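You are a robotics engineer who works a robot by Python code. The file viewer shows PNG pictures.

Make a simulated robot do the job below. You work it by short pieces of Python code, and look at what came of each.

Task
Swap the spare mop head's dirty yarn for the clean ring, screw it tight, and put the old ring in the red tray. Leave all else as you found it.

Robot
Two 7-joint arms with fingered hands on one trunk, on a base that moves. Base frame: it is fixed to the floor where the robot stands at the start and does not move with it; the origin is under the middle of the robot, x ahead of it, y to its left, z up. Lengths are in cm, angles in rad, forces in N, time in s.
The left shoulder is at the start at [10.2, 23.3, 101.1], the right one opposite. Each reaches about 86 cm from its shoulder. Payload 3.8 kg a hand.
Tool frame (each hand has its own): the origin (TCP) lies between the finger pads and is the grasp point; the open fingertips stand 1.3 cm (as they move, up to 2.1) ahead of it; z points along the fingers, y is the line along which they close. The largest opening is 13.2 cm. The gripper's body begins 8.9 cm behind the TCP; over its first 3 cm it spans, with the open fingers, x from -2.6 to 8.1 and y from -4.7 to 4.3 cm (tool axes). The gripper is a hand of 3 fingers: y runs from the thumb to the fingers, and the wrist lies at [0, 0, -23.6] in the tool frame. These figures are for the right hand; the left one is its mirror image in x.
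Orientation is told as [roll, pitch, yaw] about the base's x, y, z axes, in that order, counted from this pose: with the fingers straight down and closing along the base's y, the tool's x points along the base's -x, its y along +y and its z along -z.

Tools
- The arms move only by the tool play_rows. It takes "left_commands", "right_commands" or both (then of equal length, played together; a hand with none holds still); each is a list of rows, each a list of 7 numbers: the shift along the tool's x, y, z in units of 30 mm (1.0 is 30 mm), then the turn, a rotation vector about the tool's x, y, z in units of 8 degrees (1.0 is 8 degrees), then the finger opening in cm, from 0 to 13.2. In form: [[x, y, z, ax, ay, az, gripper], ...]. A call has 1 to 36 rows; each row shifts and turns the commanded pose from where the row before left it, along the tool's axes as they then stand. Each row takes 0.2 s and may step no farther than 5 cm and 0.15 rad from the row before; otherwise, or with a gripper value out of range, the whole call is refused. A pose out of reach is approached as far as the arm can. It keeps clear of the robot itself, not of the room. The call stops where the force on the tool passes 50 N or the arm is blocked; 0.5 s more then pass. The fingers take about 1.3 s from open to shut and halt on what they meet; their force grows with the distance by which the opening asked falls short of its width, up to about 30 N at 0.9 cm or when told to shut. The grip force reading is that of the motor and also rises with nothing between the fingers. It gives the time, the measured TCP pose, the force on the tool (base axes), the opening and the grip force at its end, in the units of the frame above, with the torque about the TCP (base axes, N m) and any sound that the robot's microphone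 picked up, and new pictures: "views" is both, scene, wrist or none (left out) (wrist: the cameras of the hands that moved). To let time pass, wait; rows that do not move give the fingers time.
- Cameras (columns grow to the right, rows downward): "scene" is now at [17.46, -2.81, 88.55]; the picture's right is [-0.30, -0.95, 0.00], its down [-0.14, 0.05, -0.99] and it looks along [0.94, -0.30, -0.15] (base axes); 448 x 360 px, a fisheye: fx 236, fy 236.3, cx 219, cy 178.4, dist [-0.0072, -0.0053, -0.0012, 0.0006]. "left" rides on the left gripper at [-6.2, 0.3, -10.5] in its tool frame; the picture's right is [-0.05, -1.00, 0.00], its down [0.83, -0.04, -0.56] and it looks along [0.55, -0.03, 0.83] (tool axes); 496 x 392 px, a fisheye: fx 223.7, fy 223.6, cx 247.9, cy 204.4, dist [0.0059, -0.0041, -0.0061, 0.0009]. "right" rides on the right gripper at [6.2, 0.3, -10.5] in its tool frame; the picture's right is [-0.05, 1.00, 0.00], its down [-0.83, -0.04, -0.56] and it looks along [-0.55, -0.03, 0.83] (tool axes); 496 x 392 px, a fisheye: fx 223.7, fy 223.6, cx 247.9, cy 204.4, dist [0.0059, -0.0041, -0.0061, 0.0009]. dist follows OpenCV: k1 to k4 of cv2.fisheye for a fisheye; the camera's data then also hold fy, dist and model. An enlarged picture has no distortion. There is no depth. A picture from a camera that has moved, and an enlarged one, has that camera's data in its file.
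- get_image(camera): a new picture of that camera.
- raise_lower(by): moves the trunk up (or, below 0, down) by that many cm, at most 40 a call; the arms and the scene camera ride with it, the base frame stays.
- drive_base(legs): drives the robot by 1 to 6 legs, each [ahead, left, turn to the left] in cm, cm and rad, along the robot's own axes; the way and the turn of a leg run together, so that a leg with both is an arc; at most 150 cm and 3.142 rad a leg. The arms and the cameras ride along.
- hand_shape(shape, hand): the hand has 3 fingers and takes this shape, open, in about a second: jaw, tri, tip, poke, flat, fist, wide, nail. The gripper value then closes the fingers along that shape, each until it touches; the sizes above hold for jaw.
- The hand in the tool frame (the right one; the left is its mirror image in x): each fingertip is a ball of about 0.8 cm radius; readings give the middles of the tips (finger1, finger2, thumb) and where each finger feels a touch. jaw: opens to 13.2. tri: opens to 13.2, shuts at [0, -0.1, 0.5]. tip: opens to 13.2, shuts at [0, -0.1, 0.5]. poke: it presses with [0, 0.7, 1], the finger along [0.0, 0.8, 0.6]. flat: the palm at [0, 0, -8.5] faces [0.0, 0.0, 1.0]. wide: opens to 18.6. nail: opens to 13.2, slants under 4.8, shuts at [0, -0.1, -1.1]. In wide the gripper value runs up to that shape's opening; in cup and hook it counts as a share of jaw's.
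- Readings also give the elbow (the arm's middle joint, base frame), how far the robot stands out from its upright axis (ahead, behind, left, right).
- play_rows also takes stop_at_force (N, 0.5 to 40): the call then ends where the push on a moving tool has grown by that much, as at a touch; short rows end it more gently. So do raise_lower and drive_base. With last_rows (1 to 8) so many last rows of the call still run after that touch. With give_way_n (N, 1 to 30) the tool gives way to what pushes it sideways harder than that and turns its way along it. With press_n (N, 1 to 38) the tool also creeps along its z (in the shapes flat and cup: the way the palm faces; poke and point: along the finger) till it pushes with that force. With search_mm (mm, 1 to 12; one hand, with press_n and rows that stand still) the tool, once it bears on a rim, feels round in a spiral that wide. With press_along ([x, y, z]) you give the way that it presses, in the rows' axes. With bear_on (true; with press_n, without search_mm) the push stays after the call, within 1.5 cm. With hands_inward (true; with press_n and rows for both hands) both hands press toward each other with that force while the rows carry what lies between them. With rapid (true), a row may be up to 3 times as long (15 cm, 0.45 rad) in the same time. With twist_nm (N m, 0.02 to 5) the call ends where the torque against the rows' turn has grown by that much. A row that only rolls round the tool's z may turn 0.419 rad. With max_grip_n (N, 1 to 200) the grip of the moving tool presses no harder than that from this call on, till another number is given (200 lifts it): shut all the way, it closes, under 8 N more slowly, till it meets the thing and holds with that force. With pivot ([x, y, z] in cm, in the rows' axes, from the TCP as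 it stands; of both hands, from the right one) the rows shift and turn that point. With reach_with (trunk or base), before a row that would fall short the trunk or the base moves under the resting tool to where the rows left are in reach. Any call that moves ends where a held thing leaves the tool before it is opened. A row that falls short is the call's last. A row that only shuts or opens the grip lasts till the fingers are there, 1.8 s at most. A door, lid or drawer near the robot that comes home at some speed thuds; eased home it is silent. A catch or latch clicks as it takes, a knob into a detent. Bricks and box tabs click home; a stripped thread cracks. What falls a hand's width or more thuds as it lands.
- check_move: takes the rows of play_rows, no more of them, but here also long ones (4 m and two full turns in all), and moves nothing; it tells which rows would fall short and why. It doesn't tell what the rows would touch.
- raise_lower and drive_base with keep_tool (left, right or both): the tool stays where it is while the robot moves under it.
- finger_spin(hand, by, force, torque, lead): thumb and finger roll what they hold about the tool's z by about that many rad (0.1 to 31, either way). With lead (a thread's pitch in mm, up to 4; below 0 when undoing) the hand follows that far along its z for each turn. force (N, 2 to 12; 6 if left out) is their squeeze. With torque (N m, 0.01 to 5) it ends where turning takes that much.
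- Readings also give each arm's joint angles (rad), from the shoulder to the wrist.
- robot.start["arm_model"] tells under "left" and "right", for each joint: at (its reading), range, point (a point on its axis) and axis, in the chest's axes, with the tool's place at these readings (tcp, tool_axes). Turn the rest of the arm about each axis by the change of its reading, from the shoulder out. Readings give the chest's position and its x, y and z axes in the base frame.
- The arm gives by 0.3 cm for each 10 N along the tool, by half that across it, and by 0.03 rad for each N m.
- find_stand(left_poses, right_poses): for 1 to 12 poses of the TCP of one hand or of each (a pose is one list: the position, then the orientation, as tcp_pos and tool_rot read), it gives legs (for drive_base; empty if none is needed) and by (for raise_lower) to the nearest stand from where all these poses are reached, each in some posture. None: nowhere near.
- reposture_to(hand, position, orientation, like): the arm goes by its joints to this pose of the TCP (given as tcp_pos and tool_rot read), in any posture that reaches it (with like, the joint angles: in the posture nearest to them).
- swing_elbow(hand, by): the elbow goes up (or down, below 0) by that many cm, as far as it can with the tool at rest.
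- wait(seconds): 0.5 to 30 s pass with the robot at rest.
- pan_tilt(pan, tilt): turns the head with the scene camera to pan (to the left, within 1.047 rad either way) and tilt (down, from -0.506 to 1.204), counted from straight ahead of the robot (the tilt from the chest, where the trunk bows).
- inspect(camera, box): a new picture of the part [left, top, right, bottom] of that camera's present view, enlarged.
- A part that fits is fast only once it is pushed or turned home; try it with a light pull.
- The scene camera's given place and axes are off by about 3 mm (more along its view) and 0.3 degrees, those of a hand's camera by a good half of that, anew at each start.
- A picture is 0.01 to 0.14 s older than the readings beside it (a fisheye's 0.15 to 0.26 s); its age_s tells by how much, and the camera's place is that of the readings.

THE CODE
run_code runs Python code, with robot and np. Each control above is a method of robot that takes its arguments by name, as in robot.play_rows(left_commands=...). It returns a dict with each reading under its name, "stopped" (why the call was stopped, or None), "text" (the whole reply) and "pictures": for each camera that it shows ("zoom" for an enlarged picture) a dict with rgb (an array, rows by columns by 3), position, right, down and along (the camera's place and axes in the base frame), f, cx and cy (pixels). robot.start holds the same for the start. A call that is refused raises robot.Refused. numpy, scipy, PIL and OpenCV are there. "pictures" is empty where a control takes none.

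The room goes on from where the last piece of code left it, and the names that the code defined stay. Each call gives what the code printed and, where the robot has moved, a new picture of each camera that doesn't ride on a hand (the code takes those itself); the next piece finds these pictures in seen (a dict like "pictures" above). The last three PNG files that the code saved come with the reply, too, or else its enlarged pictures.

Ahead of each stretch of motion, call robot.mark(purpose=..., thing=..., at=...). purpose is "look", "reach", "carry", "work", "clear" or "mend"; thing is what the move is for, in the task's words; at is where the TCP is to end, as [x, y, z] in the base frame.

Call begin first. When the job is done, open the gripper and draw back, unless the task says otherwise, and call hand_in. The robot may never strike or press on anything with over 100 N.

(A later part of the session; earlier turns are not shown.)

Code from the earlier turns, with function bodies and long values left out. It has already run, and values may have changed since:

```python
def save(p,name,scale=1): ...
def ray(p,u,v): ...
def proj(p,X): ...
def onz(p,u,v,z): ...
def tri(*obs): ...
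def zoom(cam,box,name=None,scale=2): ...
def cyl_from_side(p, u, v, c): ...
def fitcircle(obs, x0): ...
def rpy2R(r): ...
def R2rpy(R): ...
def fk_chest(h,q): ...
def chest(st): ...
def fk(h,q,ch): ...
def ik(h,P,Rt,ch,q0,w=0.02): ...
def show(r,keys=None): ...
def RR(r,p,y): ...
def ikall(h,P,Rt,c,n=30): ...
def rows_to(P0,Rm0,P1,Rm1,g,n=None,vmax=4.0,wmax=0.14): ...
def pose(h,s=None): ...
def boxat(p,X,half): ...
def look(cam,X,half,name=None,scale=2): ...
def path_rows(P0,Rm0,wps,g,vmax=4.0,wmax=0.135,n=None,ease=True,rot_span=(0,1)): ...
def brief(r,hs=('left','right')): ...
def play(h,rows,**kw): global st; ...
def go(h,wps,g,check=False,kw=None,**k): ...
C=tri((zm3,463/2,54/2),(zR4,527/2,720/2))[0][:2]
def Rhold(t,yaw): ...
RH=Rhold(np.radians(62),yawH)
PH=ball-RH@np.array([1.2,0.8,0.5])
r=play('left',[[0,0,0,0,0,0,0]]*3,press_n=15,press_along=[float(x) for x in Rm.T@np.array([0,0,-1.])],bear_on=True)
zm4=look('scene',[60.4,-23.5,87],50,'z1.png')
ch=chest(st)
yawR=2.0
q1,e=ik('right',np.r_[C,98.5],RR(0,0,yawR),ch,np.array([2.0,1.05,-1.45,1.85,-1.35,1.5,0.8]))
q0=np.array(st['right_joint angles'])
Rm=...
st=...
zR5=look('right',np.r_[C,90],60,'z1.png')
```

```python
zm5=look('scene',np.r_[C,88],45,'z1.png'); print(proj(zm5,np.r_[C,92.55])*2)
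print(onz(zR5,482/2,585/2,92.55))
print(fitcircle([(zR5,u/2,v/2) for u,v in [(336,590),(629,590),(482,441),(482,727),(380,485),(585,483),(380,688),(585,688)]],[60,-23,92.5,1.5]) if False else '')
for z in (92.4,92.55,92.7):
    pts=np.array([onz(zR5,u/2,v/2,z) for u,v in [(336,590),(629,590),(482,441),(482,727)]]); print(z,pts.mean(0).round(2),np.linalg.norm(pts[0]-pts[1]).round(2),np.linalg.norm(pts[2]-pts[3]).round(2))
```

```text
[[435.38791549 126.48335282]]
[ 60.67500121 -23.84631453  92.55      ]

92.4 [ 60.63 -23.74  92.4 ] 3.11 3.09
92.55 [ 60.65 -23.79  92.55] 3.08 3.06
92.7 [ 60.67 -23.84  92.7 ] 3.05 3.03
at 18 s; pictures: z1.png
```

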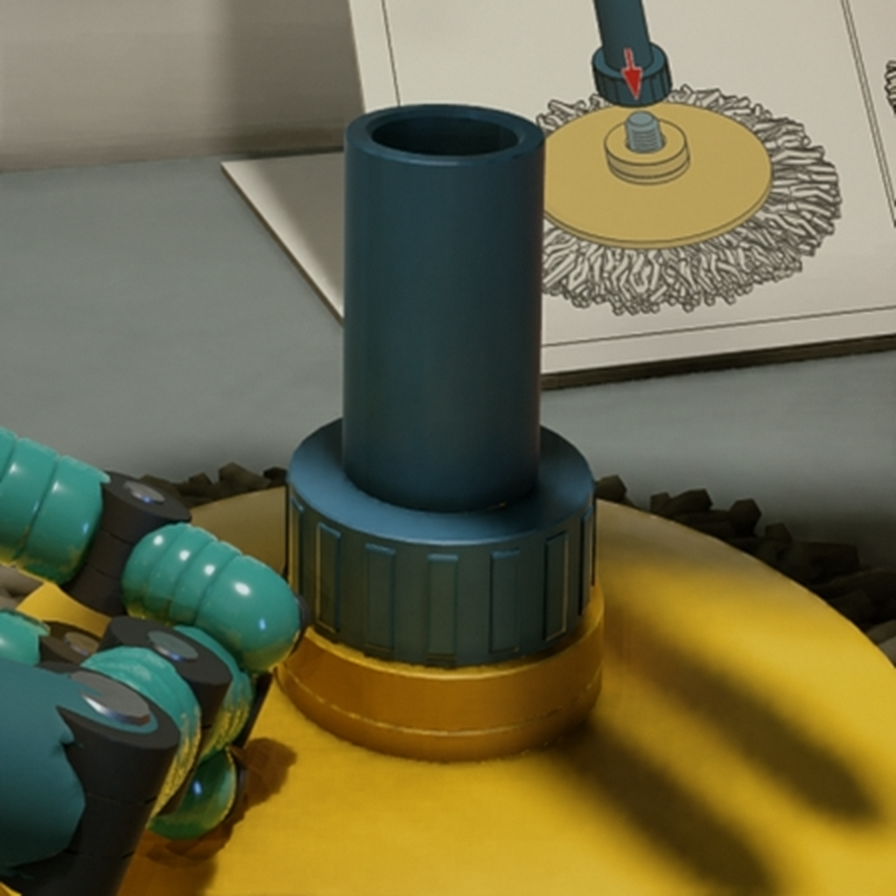

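```python
print(tri((zm5,445/2,134/2),(zR5,482/2,585/2)))
C=np.array([60.55,-23.72])
r=go('right',[(np.r_[C,90.3],RR(0,0,yawR))],5.5,n=5); brief(r,('right',))
```

```text
(array([ 60.64861661, -23.78195979,  92.33058101]), [np.float64(0.0052522158129233954), np.float64(0.005252215812928775)])
t 19.4 stopped None
  right_tcp_pos: [60.65, -23.76, 90.29]
  right_tool_rot: [-0.005, -0.004, 2.004]
  right_force: [-0.4, -0.3, 0.1]
  right_moment: [0.02, -0.03, 0.03]
  right_opening: 6.53
  right_grasp_force: 2.2
  right_fingertips: [[1.23, 3.68, 0.48], [-1.27, 3.62, 0.49], [0.07, -4.37, 0.4]]
  right_joint angles: [1.869, 1.087, -1.426, 1.873, -1.461, 1.421, 0.754]
  right_elbow: [46.61, -50.05, 117.71]
  right joints allow a turn about the tool's z of: [2.269, -3.665]
at 19 s; pictures: scene
```

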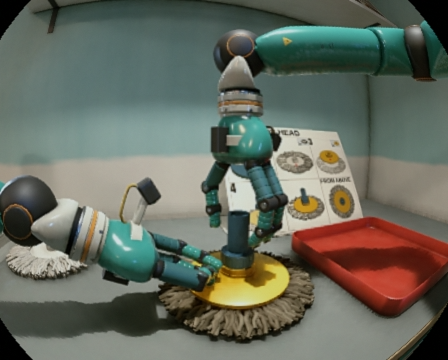

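```python
r=play('right',[[0,0,0,0,0,0,0]]); brief(r)
look('scene',np.r_[C,89],55,'z1.png'); look('right',np.r_[C,90],90,'z2.png');
```

```text
t 21.2 stopped None
  left_tcp_pos: [58.61, -19.23, 85.22]
  left_tool_rot: [-0.001, -1.101, -1.373]
  left_force: [-0.2, -0.1, 15.7]
  left_mean force: [0.53, 0.41, 14.99]
  left_still pressing with: 15
  left_moment: [-0.01, 0.09, -0.04]
  left_opening: 0.0
  left_grasp_force: 29.8
  left_fingertips: [[-1.17, -0.11, 0.28], [1.23, -0.4, 0.06], [0.04, 0.03, -0.08]]
  left_touch: [-, [1.16, -0.49, 0.48], -]
  left_joint angles: [1.398, 0.841, -1.344, 1.902, -2.007, 0.281, -1.51]
  left_elbow: [46.54, 29.44, 102.4]
  right_tcp_pos: [60.66, -23.77, 90.29]
  right_tool_rot: [-0.005, -0.004, 2.004]
  right_force: [0.1, 0.2, 0.0]
  right_mean force: [-0.09, -0.04, 0.13]
  right_moment: [-0.04, 0.01, -0.04]
  right_opening: 2.14
  right_grasp_force: 30.0
  right_fingertips: [[1.17, 1.7, 0.52], [-1.17, 1.49, 0.48], [0.03, -2.07, 0.45]]
  right_touch: [[0.99, 1.22, 0.47], [-0.8, 1.28, 0.51], [-0.09, -1.57, 0.44]]
  right_joint angles: [1.871, 1.087, -1.426, 1.874, -1.461, 1.421, 0.756]
  right_elbow: [46.61, -50.05, 117.71]
  right joints allow a turn about the tool's z of: [2.269, -3.665]
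at 21 s; pictures: scene, z1.png, z2.png
```

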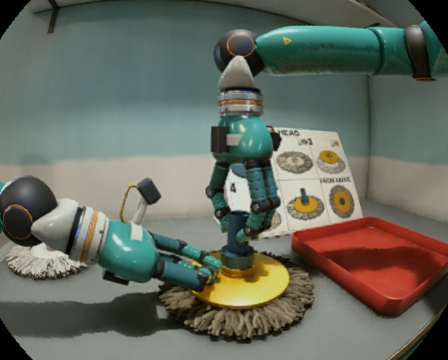

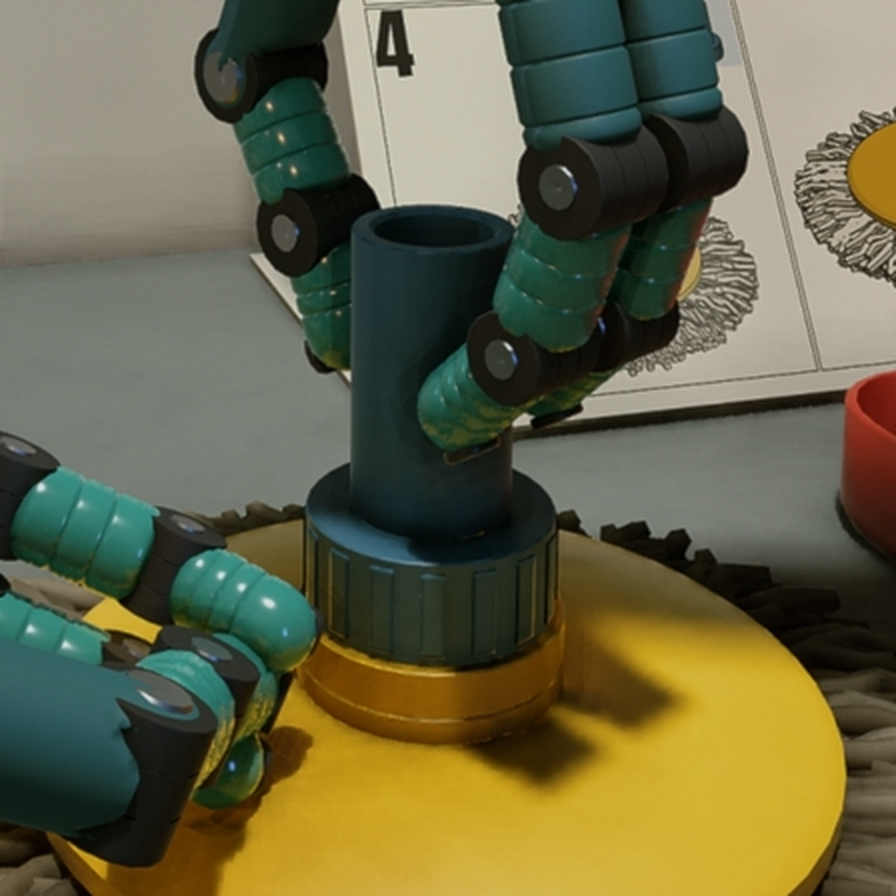

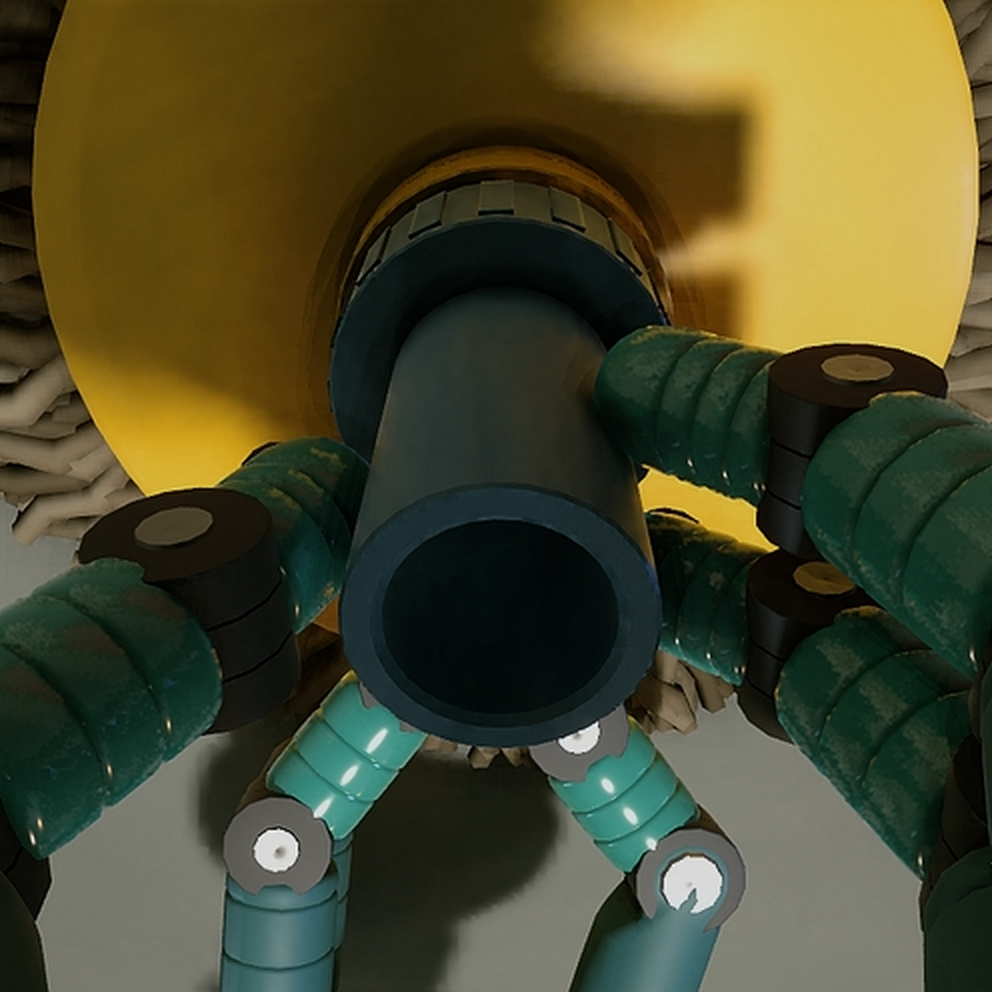

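```python
robot.mark(purpose='work',thing='screw socket (unscrew)',at=[60.66,-23.77,90.3])
zA=look('scene',np.r_[C,84],75)
log=[]
for i in range(6):
    r=play('right',[[0,0,0,0,0,-0.06/np.radians(8),0]])
    log.append(r['right_moment'][2]); print(r['time'],r['right_tool_rot'],r['right_moment'],r['right_force'],r['left_force'],r['right_fingertips'],r['stopped'])
    if abs(log[-1])>0.9 or (i>0 and abs(log[-1])<max(np.abs(log))-0.1): break
zB=look('scene',np.r_[C,84],75)
save({'rgb':np.hstack([zA['rgb'],zB['rgb']])},'z1.png',2)
```

```text
21.8 [-0.006, -0.003, 2.061] [-0.01, 0.03, -0.26] [0.6, 1.3, 0.2] [-0.5, -0.2, 14.4] [[1.17, 1.7, 0.52], [-1.17, 1.49, 0.48], [0.03, -2.07, 0.45]] None
22.2 [-0.003, -0.003, 2.111] [-0.01, 0.05, -0.33] [1.8, 2.8, 0.6] [-0.2, -0.3, 14.6] [[1.17, 1.7, 0.52], [-1.17, 1.49, 0.48], [0.03, -2.07, 0.45]] None
22.8 [-0.009, -0.006, 2.176] [-0.03, 0.06, -0.34] [0.6, 5.1, -0.4] [-0.7, -1.9, 13.9] [[1.17, 1.7, 0.52], [-1.17, 1.49, 0.48], [0.03, -2.07, 0.45]] None
23.3 [-0.005, -0.003, 2.241] [-0.01, 0.02, -0.23] [-0.3, 5.9, -0.6] [-0.1, -0.6, 14.5] [[1.17, 1.7, 0.52], [-1.23, 1.55, 0.53], [0.03, -2.07, 0.45]] None
at 23 s; pictures: scene, z1.png
```

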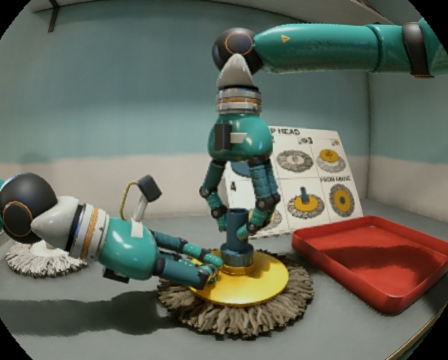

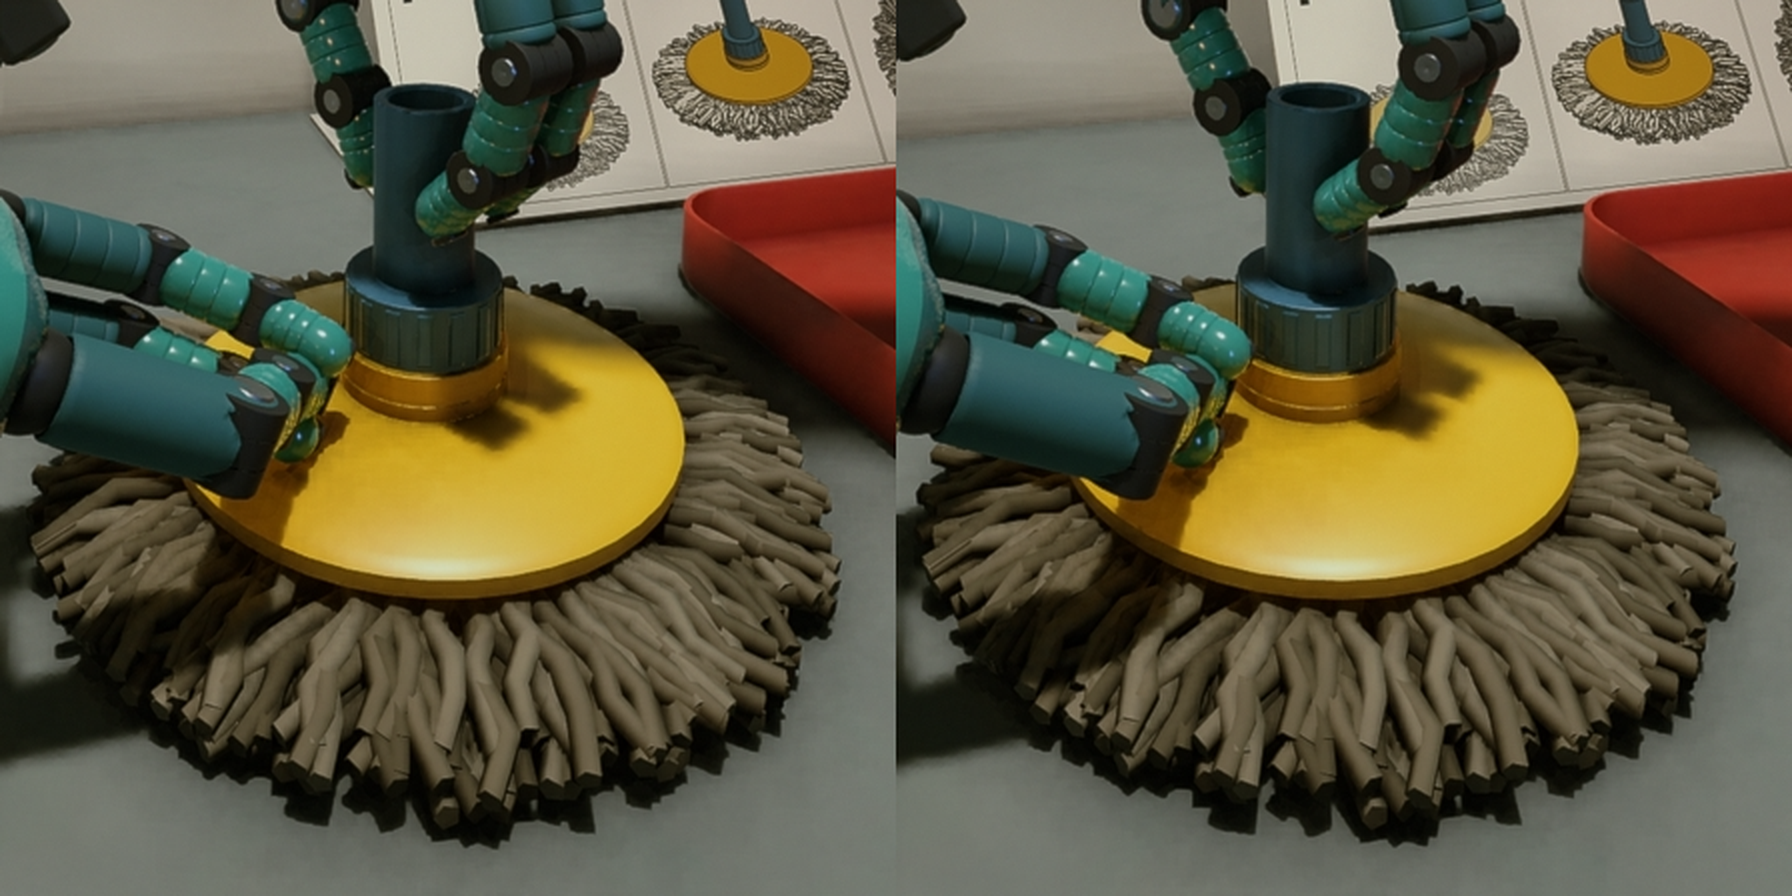

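```python
r=play('right',[[0,0,-0.01/3,0,0,-0.2/np.radians(8),0]]*4); brief(r)
zC=look('scene',np.r_[C,84],75)
save({'rgb':np.hstack([zB['rgb'],zC['rgb']])},'z1.png',2)
```

```text
t 24.6 stopped None
  left_tcp_pos: [58.6, -19.2, 85.14]
  left_tool_rot: [-0.009, -1.102, -1.365]
  left_force: [-0.2, -0.6, 14.1]
  left_still pressing with: 15
  left_moment: [-0.06, 0.14, -0.02]
  left_opening: 0.0
  left_grasp_force: 30.1
  left_fingertips: [[-1.17, -0.11, 0.28], [1.25, -0.48, 0.11], [0.04, 0.03, -0.08]]
  left_touch: [-, [1.2, -0.52, 0.35], -]
  left_joint angles: [1.4, 0.845, -1.333, 1.911, -2.014, 0.291, -1.501]
  left_elbow: [46.66, 29.48, 101.85]
  right_tcp_pos: [60.61, -23.59, 90.27]
  right_tool_rot: [0.0, 0.0, 3.044]
  right_force: [-0.3, 0.6, 0.4]
  right_moment: [-0.03, -0.02, -0.04]
  right_opening: 2.14
  right_grasp_force: 21.6
  right_fingertips: [[1.18, 1.73, 0.53], [-1.16, 1.39, 0.42], [0.03, -2.07, 0.45]]
  right_touch: [[0.79, 1.42, 0.53], [-0.74, 1.11, 0.47], [0.09, -1.53, 0.42]]
  right_joint angles: [1.861, 1.084, -1.395, 1.871, -1.464, 1.45, -0.284]
  right_elbow: [47.15, -49.86, 117.33]
  right joints allow a turn about the tool's z of: [3.316, -2.618]
at 25 s; pictures: scene, z1.png
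```

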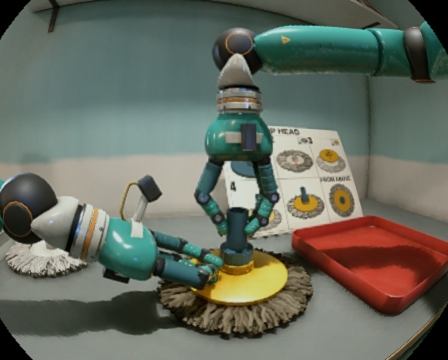

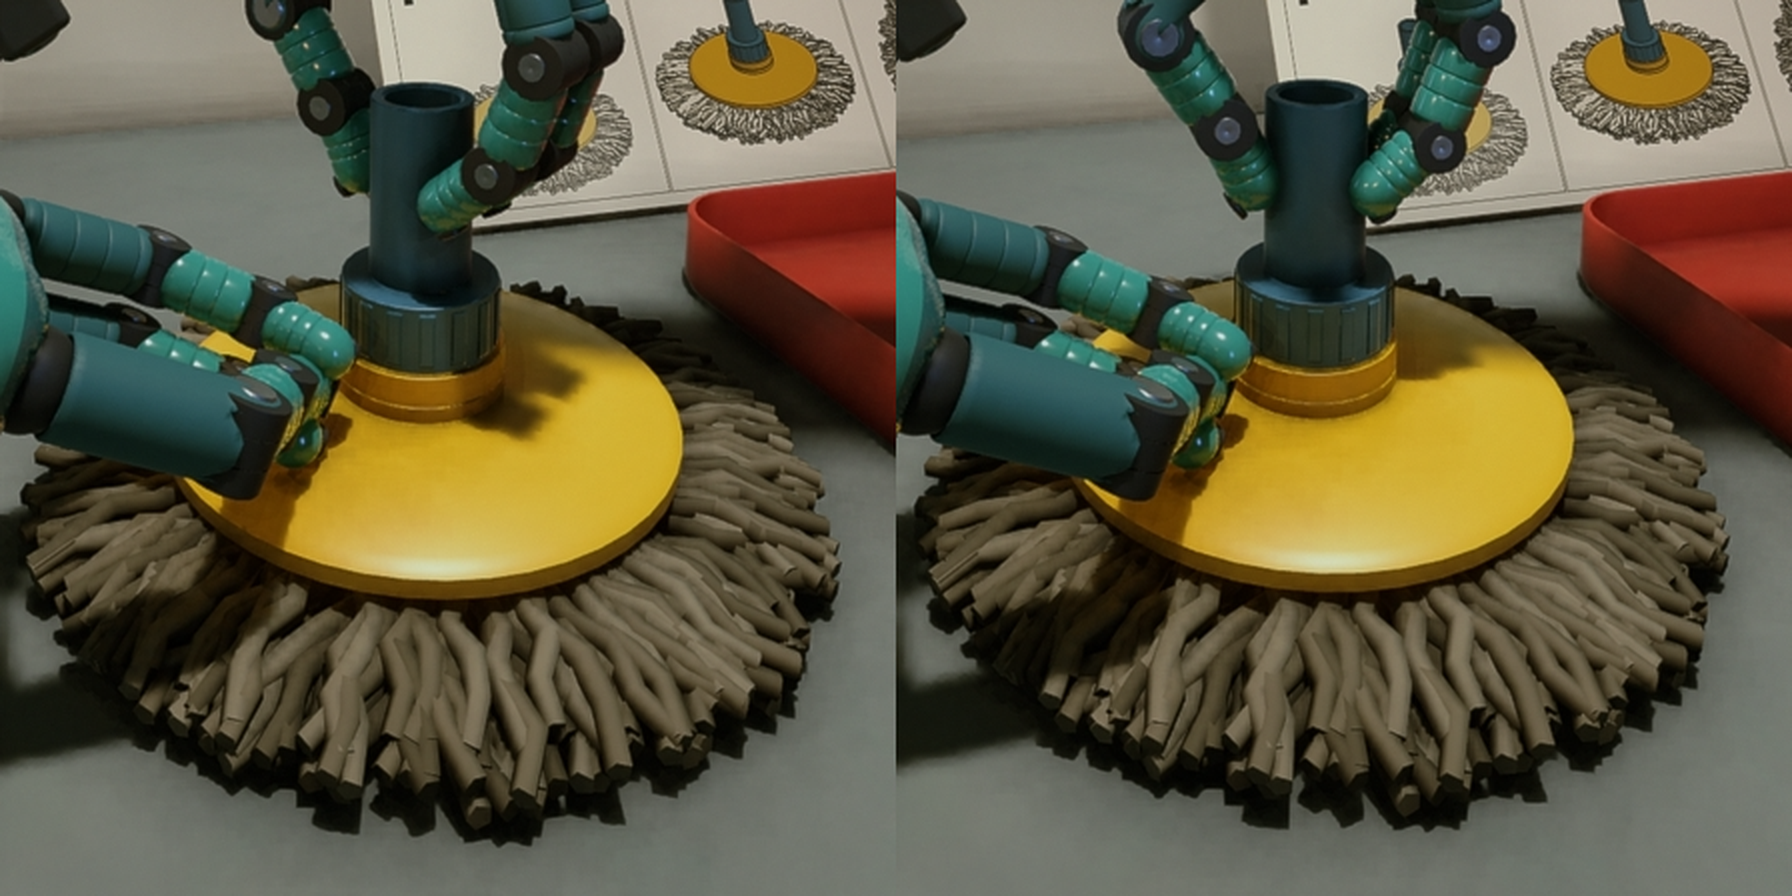

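```python
zA=look('scene',np.r_[C,88],45)
st=robot.finger_spin(hand='right',by=-6.28,lead=-3.0); brief(st)
zB=look('scene',np.r_[C,88],45)
save({'rgb':np.hstack([zA['rgb'],zB['rgb']])},'z1.png',2)
```

```text
t 59.1 stopped None
  left_tcp_pos: [58.64, -19.12, 85.11]
  left_tool_rot: [-0.009, -1.1, -1.367]
  left_force: [0.7, -0.1, 14.0]
  left_mean force: [-0.1, -0.04, 14.37]
  left_still pressing with: 15
  left_moment: [-0.03, 0.12, 0.03]
  left_opening: 0.0
  left_grasp_force: 29.9
  left_fingertips: [[-1.17, -0.11, 0.28], [1.26, -0.57, -0.05], [0.04, 0.03, -0.08]]
  left_touch: [-, [1.16, -0.65, 0.33], -]
  left_joint angles: [1.401, 0.846, -1.333, 1.911, -2.012, 0.291, -1.501]
  left_elbow: [46.63, 29.9, 102.15]
  right_tcp_pos: [60.89, -23.54, 90.71]
  right_tool_rot: [0.0, 0.002, 3.038]
  right_force: [0.8, 0.3, 0.3]
  right_mean force: [0.44, 0.0, -0.53]
  right_moment: [0.01, -0.02, 0.01]
  right_opening: 2.86
  right_grasp_force: 0.1
  right_fingertips: [[1.22, 2.32, 0.55], [-1.22, 2.34, 0.63], [0.06, -2.38, 0.45]]
  right_joint angles: [1.669, 1.028, -1.115, 1.859, -1.571, 1.634, -0.269]
  right_elbow: [47.23, -50.04, 112.14]
  fingers rolled: -6.283
  strokes: 4
at 59 s; pictures: scene, z1.png
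```

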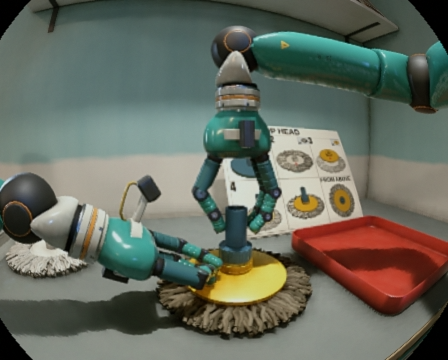

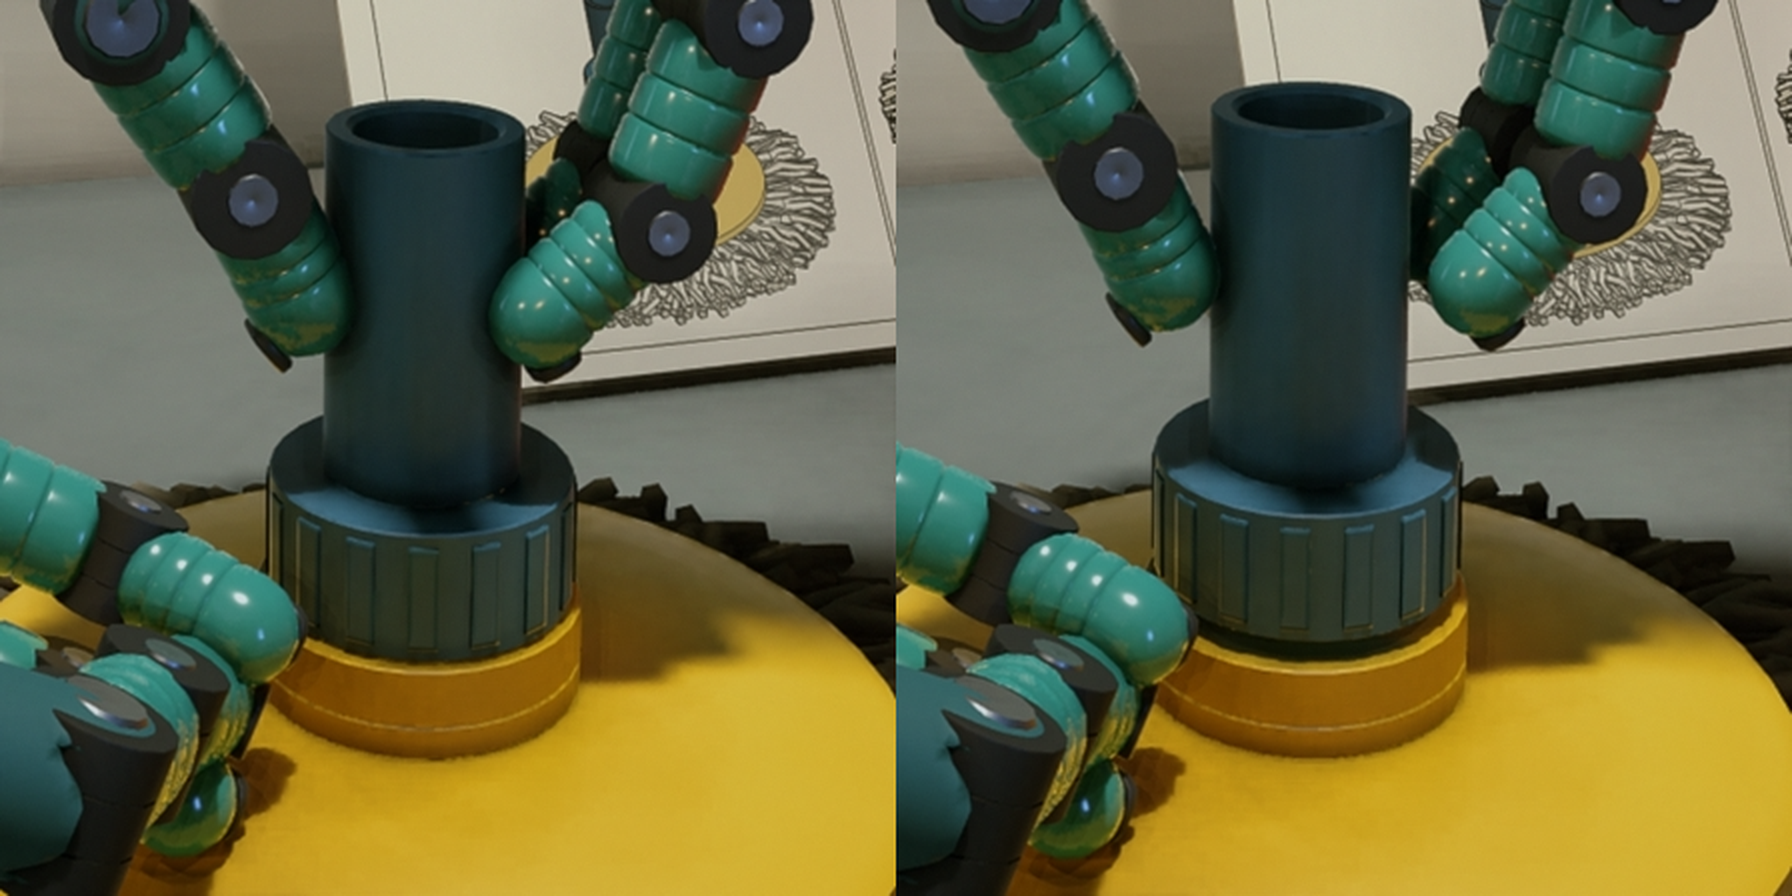

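```python
U=np.radians(8)
def circ3(t):
    t=np.array(t)[:,:2]; A=2*(t[1:]-t[0]); b=(t[1:]**2).sum(1)-(t[0]**2).sum(); c=np.linalg.solve(A,b); return c,np.linalg.norm(t[0]-c)
def gripcentre(h,r=None):
    r=r or st; c,rad=circ3(r[h+'_fingertips']); P,Rm=pose(h,r); return c,rad,P+Rm@np.r_[c,0]
def roll_rows(a,g,dz=0,step=0.40):
    n=int(np.ceil(abs(a)/step+0.9)); w=np.ones(n)
    if n>=4: w[0]=0.55; w[-1]=0.55
    w=w/w.sum()
    return [[0,0,float(dz*x/3),0,0,float(a*x/U),g] for x in w]
def j7(h): return st[h+'_joint angles'][6]
a=2.8-j7('right')
r=play('right',roll_rows(a,4.2)+[[0,0,0,0,0,0,0]],max_grip_n=14); brief(r,('right',)); print(gripcentre('right'))
```

```text
t 62.5 stopped None
  right_tcp_pos: [60.79, -23.46, 90.73]
  right_tool_rot: [-0.002, -0.002, -0.03]
  right_force: [0.7, -0.6, 0.2]
  right_moment: [0.0, -0.01, -0.04]
  right_opening: 2.21
  right_grasp_force: 14.2
  right_fingertips: [[1.22, 1.82, 0.47], [-1.2, 1.94, 0.4], [0.07, -2.06, 0.4]]
  right_touch: [[0.87, 1.26, 0.48], [-0.86, 1.42, 0.56], [0.04, -1.45, 0.46]]
  right_joint angles: [1.663, 1.025, -1.112, 1.859, -1.576, 1.637, 2.798]
  right_elbow: [47.2, -50.02, 112.31]
  right joints allow a turn about the tool's z of: [0.175, -5.76]
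(array([-0.07853961,  0.09445117]), np.float64(2.159565668094509), array([ 60.8713376 , -23.36794736,  90.72996818]))
at 63 s; pictures: scene
```

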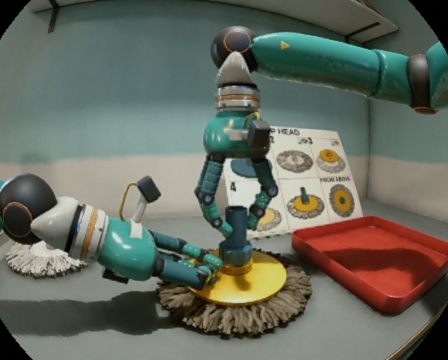

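```python
cc,_,_=gripcentre('right')
a=-5.55
r=play('right',roll_rows(a,0,dz=a/(2*np.pi)*0.3-0.05),pivot=[float(cc[0]*0.7),float(cc[1]*0.7),0]); brief(r); print(gripcentre('right'))
zA=zB; zB=look('scene',np.r_[C,88],45)
save({'rgb':np.hstack([zA['rgb'],zB['rgb']])},'z1.png',2)
```

```text
t 66.1 stopped None
  left_tcp_pos: [58.64, -19.11, 85.03]
  left_tool_rot: [-0.008, -1.101, -1.366]
  left_force: [-0.2, -0.3, 14.1]
  left_still pressing with: 15
  left_moment: [-0.01, 0.13, 0.0]
  left_opening: 0.0
  left_grasp_force: 30.2
  left_fingertips: [[-1.17, -0.11, 0.28], [1.26, -0.57, -0.05], [0.04, 0.03, -0.08]]
  left_touch: [-, [1.18, -0.54, 0.37], -]
  left_joint angles: [1.401, 0.845, -1.339, 1.908, -2.007, 0.286, -1.506]
  left_elbow: [46.64, 29.8, 102.34]
  right_tcp_pos: [60.84, -23.31, 90.83]
  right_tool_rot: [0.003, -0.008, -0.763]
  right_force: [-0.7, 1.1, -1.6]
  right_moment: [-0.02, -0.03, 0.01]
  right_opening: 2.1
  right_grasp_force: 13.8
  right_fingertips: [[1.22, 1.82, 0.47], [-1.2, 1.94, 0.4], [0.07, -2.06, 0.4]]
  right_touch: [[0.82, 1.33, 0.46], [-0.91, 1.42, 0.5], [0.04, -1.33, 0.41]]
  right_joint angles: [1.662, 1.021, -1.101, 1.861, -1.58, 1.646, -2.747]
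  right_elbow: [47.4, -49.91, 112.39]
  right joints allow a turn about the tool's z of: [5.76, -0.175]
(array([-0.07853961,  0.09445117]), np.float64(2.159565668094509), array([ 60.96203654, -23.29600907,  90.83091165]))
at 66 s; pictures: scene, z1.png
```

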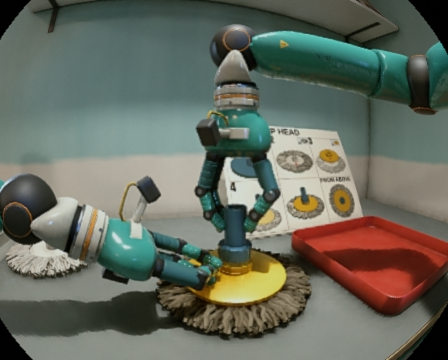

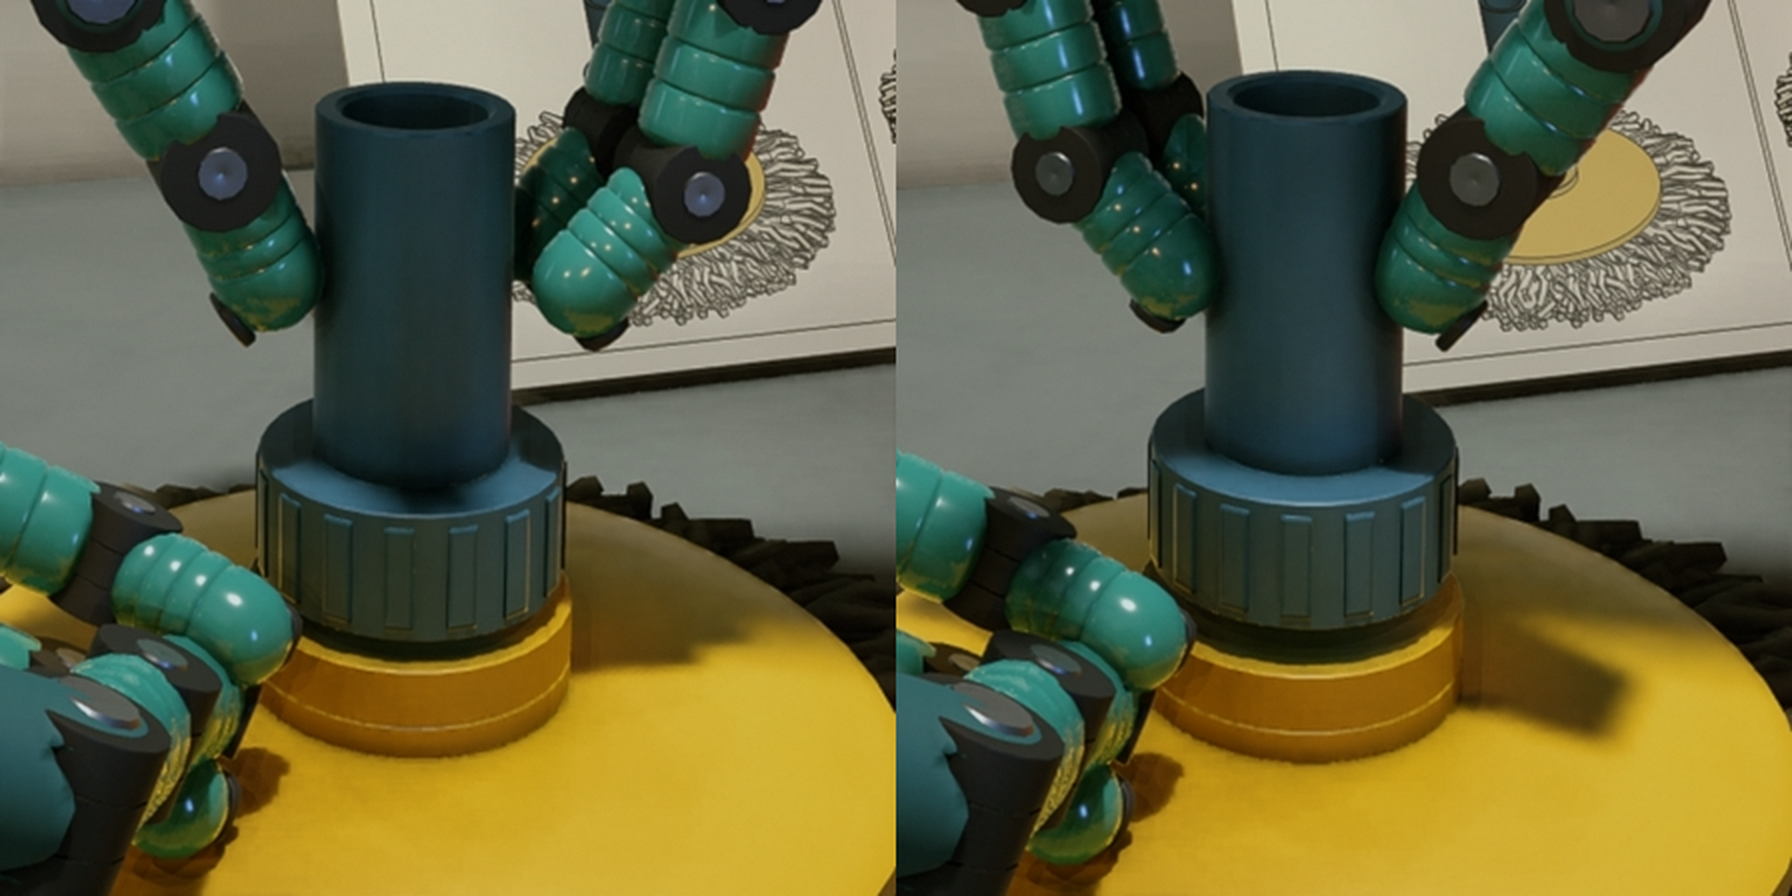

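```python
def unscrew_stroke(extra=0.15,back=0.1):
    a=2.8-j7('right')
    r=play('right',[[0,0,back/3,0,0,0,4.2]]+roll_rows(a,4.2)+[[0,0,0,0,0,0,0]])
    cc,rad,W=gripcentre('right'); print('grip',r['time'],cc.round(2),W.round(2),r['right_force'],r['stopped'])
    a=-5.55
    r=play('right',roll_rows(a,0,dz=a/(2*np.pi)*0.28-extra),pivot=[float(cc[0]*0.7),float(cc[1]*0.7),0])
    print('turned',r['time'],r['right_tcp_pos'],r['right_force'],r['right_moment'],'left',r['left_force'],r['stopped'])
    return r
r=unscrew_stroke(back=0.0)
zA=zB; zB=look('scene',np.r_[C,88],45)
save({'rgb':np.hstack([zA['rgb'],zB['rgb']])},'z1.png',2)
```

```text
grip 71.9 [-0.12  0.13] [ 60.99 -23.34  90.86] [0.6, -1.1, -0.4] None
turned 75.5 [60.88, -23.46, 91.17] [0.3, 0.4, -3.2] [0.0, -0.04, -0.03] left [0.1, -0.7, 15.0] None
at 75 s; pictures: scene, z1.png
```

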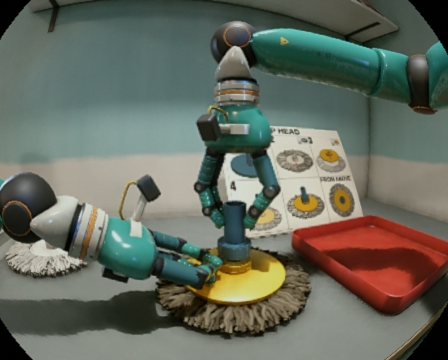

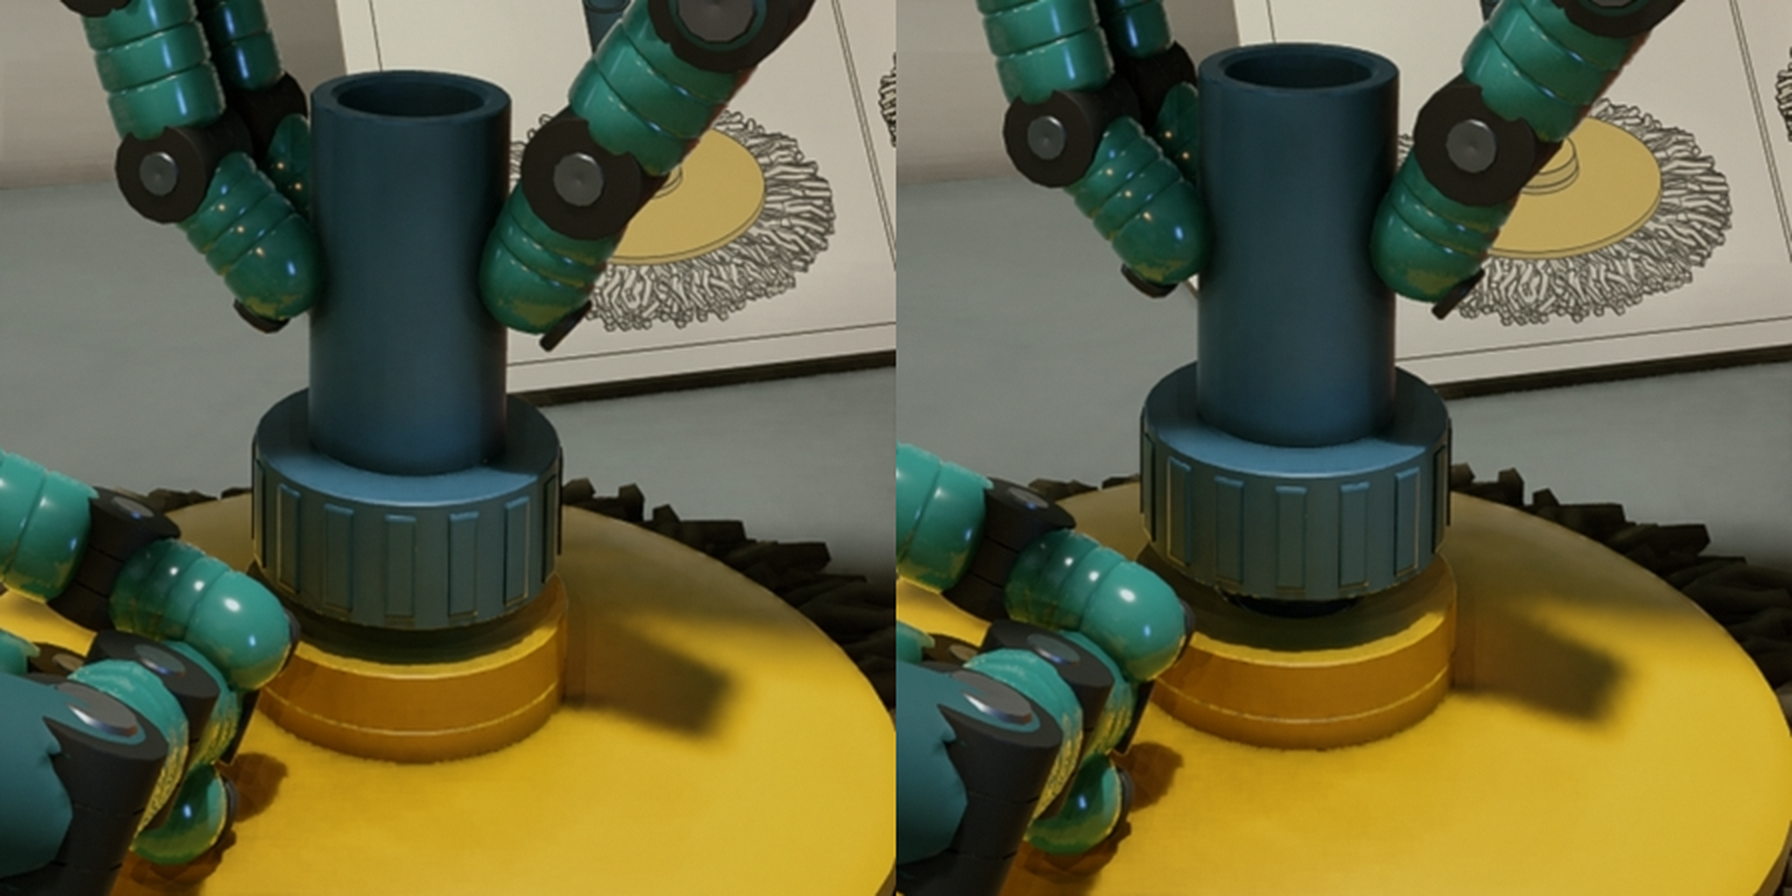

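```python
def unscrew_stroke(extra=0.1,back=0.15):
    a=2.8-j7('right')
    r=play('right',[[0,0,back/3,0,0,0,0],[0,0,0,0,0,0,4.2]]+roll_rows(a,4.2)+[[0,0,0,0,0,0,0]])
    cc,rad,W=gripcentre('right'); print('grip',r['time'],cc.round(2),W.round(2),r['right_force'],r['stopped'])
    a=-5.55
    r=play('right',roll_rows(a,0,dz=a/(2*np.pi)*0.25-extra)+[[0,0,0,0,0,0,0]]*2,pivot=[float(cc[0]*0.8),float(cc[1]*0.8),0])
    print('turned',r['time'],r['right_tcp_pos'],r['right_force'],r.get('right_mean force'),r['right_moment'],'left',r['left_force'],r['stopped'])
    return r
r=unscrew_stroke()
zA=zB; zB=look('scene',np.r_[C,88],45)
save({'rgb':np.hstack([zA['rgb'],zB['rgb']])},'z1.png',2)
```

```text
grip 81.3 [-0.1  0.1] [ 60.93 -23.35  91.2 ] [-0.3, -0.8, -0.6] None
turned 84.8 [60.84, -23.36, 91.48] [0.6, 0.5, -0.4] [1.2, 0.29, -0.98] [0.03, -0.05, 0.02] left [-1.7, 1.7, 15.3] None
at 85 s; pictures: scene, z1.png
```

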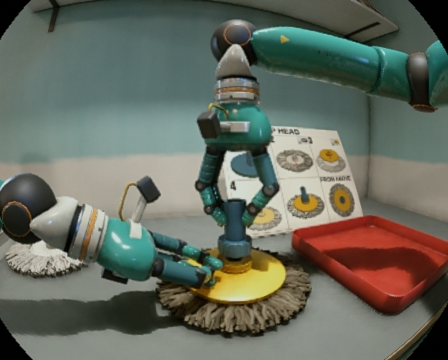

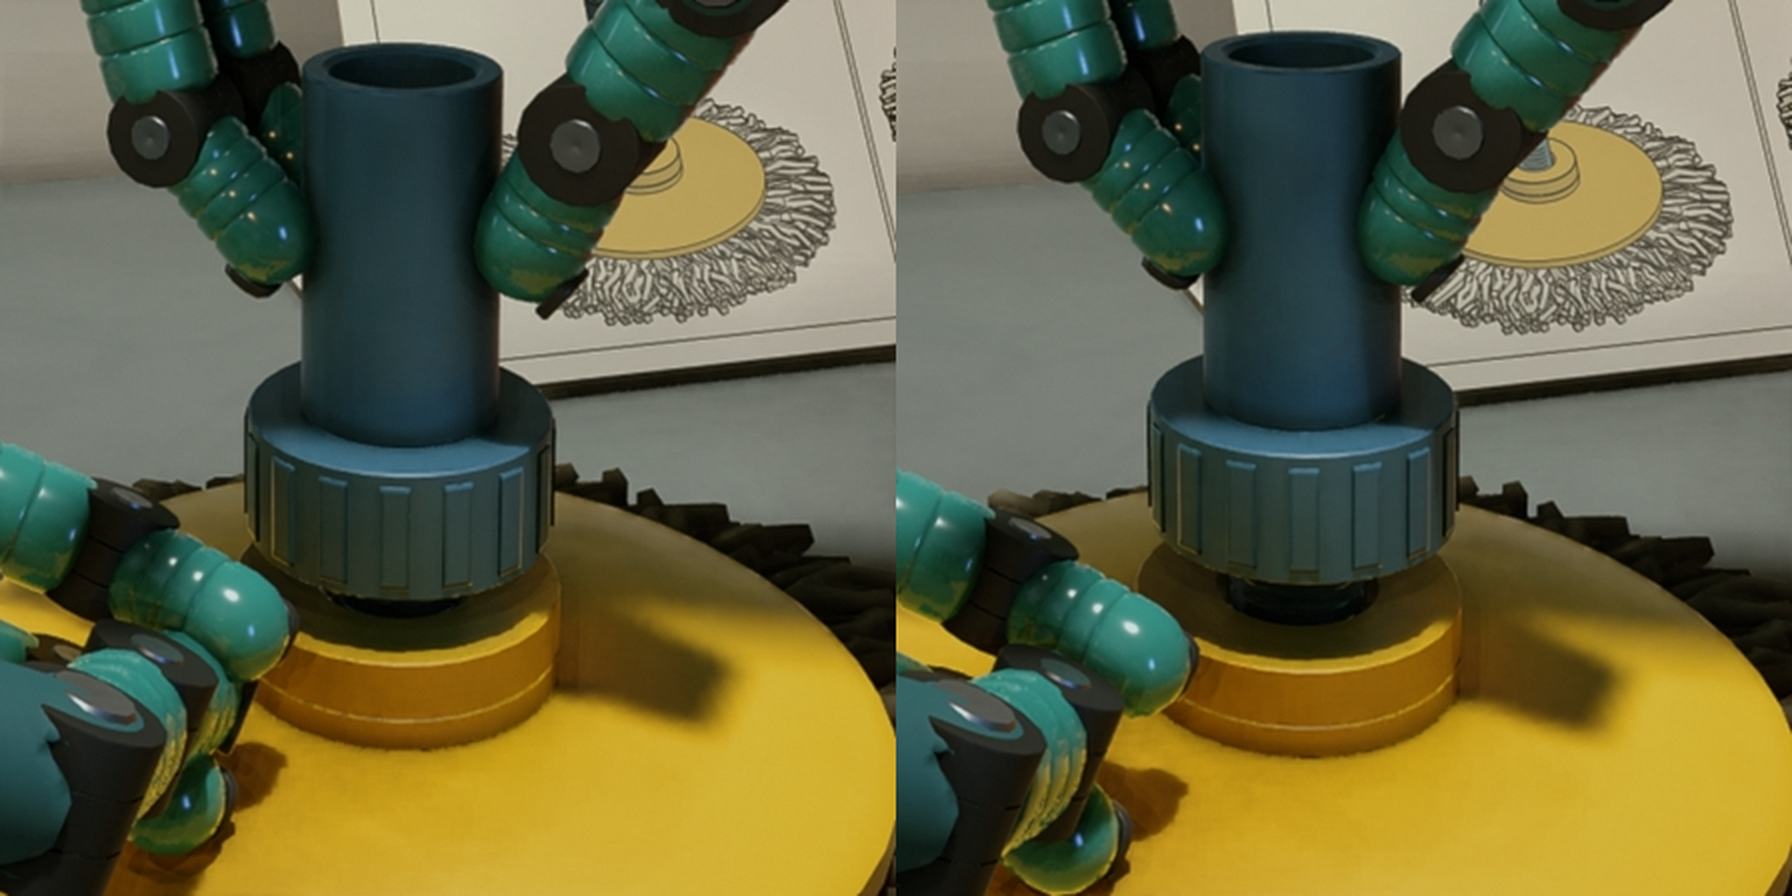

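```python
brief(st,('left',))
r=play('right',[[0,0,-0.2/3,0,0,0,0]]*2+[[0,0,0,0,0,0,0]]*2); brief(r)
zA=zB; zB=look('scene',np.r_[C,88],45)
save({'rgb':np.hstack([zA['rgb'],zB['rgb']])},'z1.png',2)
```

```text
t 84.8 stopped None
  left_tcp_pos: [58.53, -18.94, 84.74]
  left_tool_rot: [-0.016, -1.094, -1.36]
  left_force: [-1.7, 1.7, 15.3]
  left_mean force: [-1.83, 1.45, 14.91]
  left_still pressing with: 15
  left_moment: [0.02, 0.23, 0.0]
  left_opening: 0.0
  left_grasp_force: 30.1
  left_fingertips: [[-1.21, -0.39, 0.2], [1.14, -0.96, -0.21], [-0.05, 0.57, -0.09]]
  left_touch: [-, [1.29, -0.99, 0.19], -]
  left_joint angles: [1.403, 0.848, -1.337, 1.913, -2.005, 0.291, -1.504]
  left_elbow: [46.75, 29.82, 102.03]
t 88.6 stopped None
  left_tcp_pos: [58.54, -18.95, 84.74]
  left_tool_rot: [-0.016, -1.098, -1.362]
  left_force: [-2.2, 0.2, 14.4]
  left_mean force: [-1.98, 0.96, 14.48]
  left_still pressing with: 15
  left_moment: [0.0, 0.22, -0.02]
  left_opening: 0.0
  left_grasp_force: 30.3
  left_fingertips: [[-1.21, -0.39, 0.2], [1.14, -0.96, -0.21], [-0.05, 0.57, -0.09]]
  left_touch: [-, [1.3, -0.99, 0.28], -]
  left_joint angles: [1.403, 0.848, -1.337, 1.913, -2.005, 0.291, -1.504]
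  left_elbow: [46.75, 29.82, 102.03]
  right_tcp_pos: [60.83, -23.27, 91.7]
  right_tool_rot: [0.005, -0.005, -0.767]
  right_force: [-0.1, -0.1, 0.1]
  right_mean force: [0.17, -0.11, -0.43]
  right_moment: [0.0, 0.0, 0.01]
  right_opening: 2.06
  right_grasp_force: 14.1
  right_fingertips: [[1.24, 1.46, 0.44], [-1.26, 1.8, 0.34], [0.02, -1.74, 0.3]]
  right_touch: [[0.83, 1.27, 0.55], [-0.95, 1.58, 0.51], [0.01, -1.31, 0.31]]
  right_joint angles: [1.682, 1.025, -1.093, 1.857, -1.56, 1.658, -2.744]
  right_elbow: [47.22, -50.03, 112.66]
  right joints allow a turn about the tool's z of: [5.76, -0.175]
at 89 s; pictures: scene, z1.png
```

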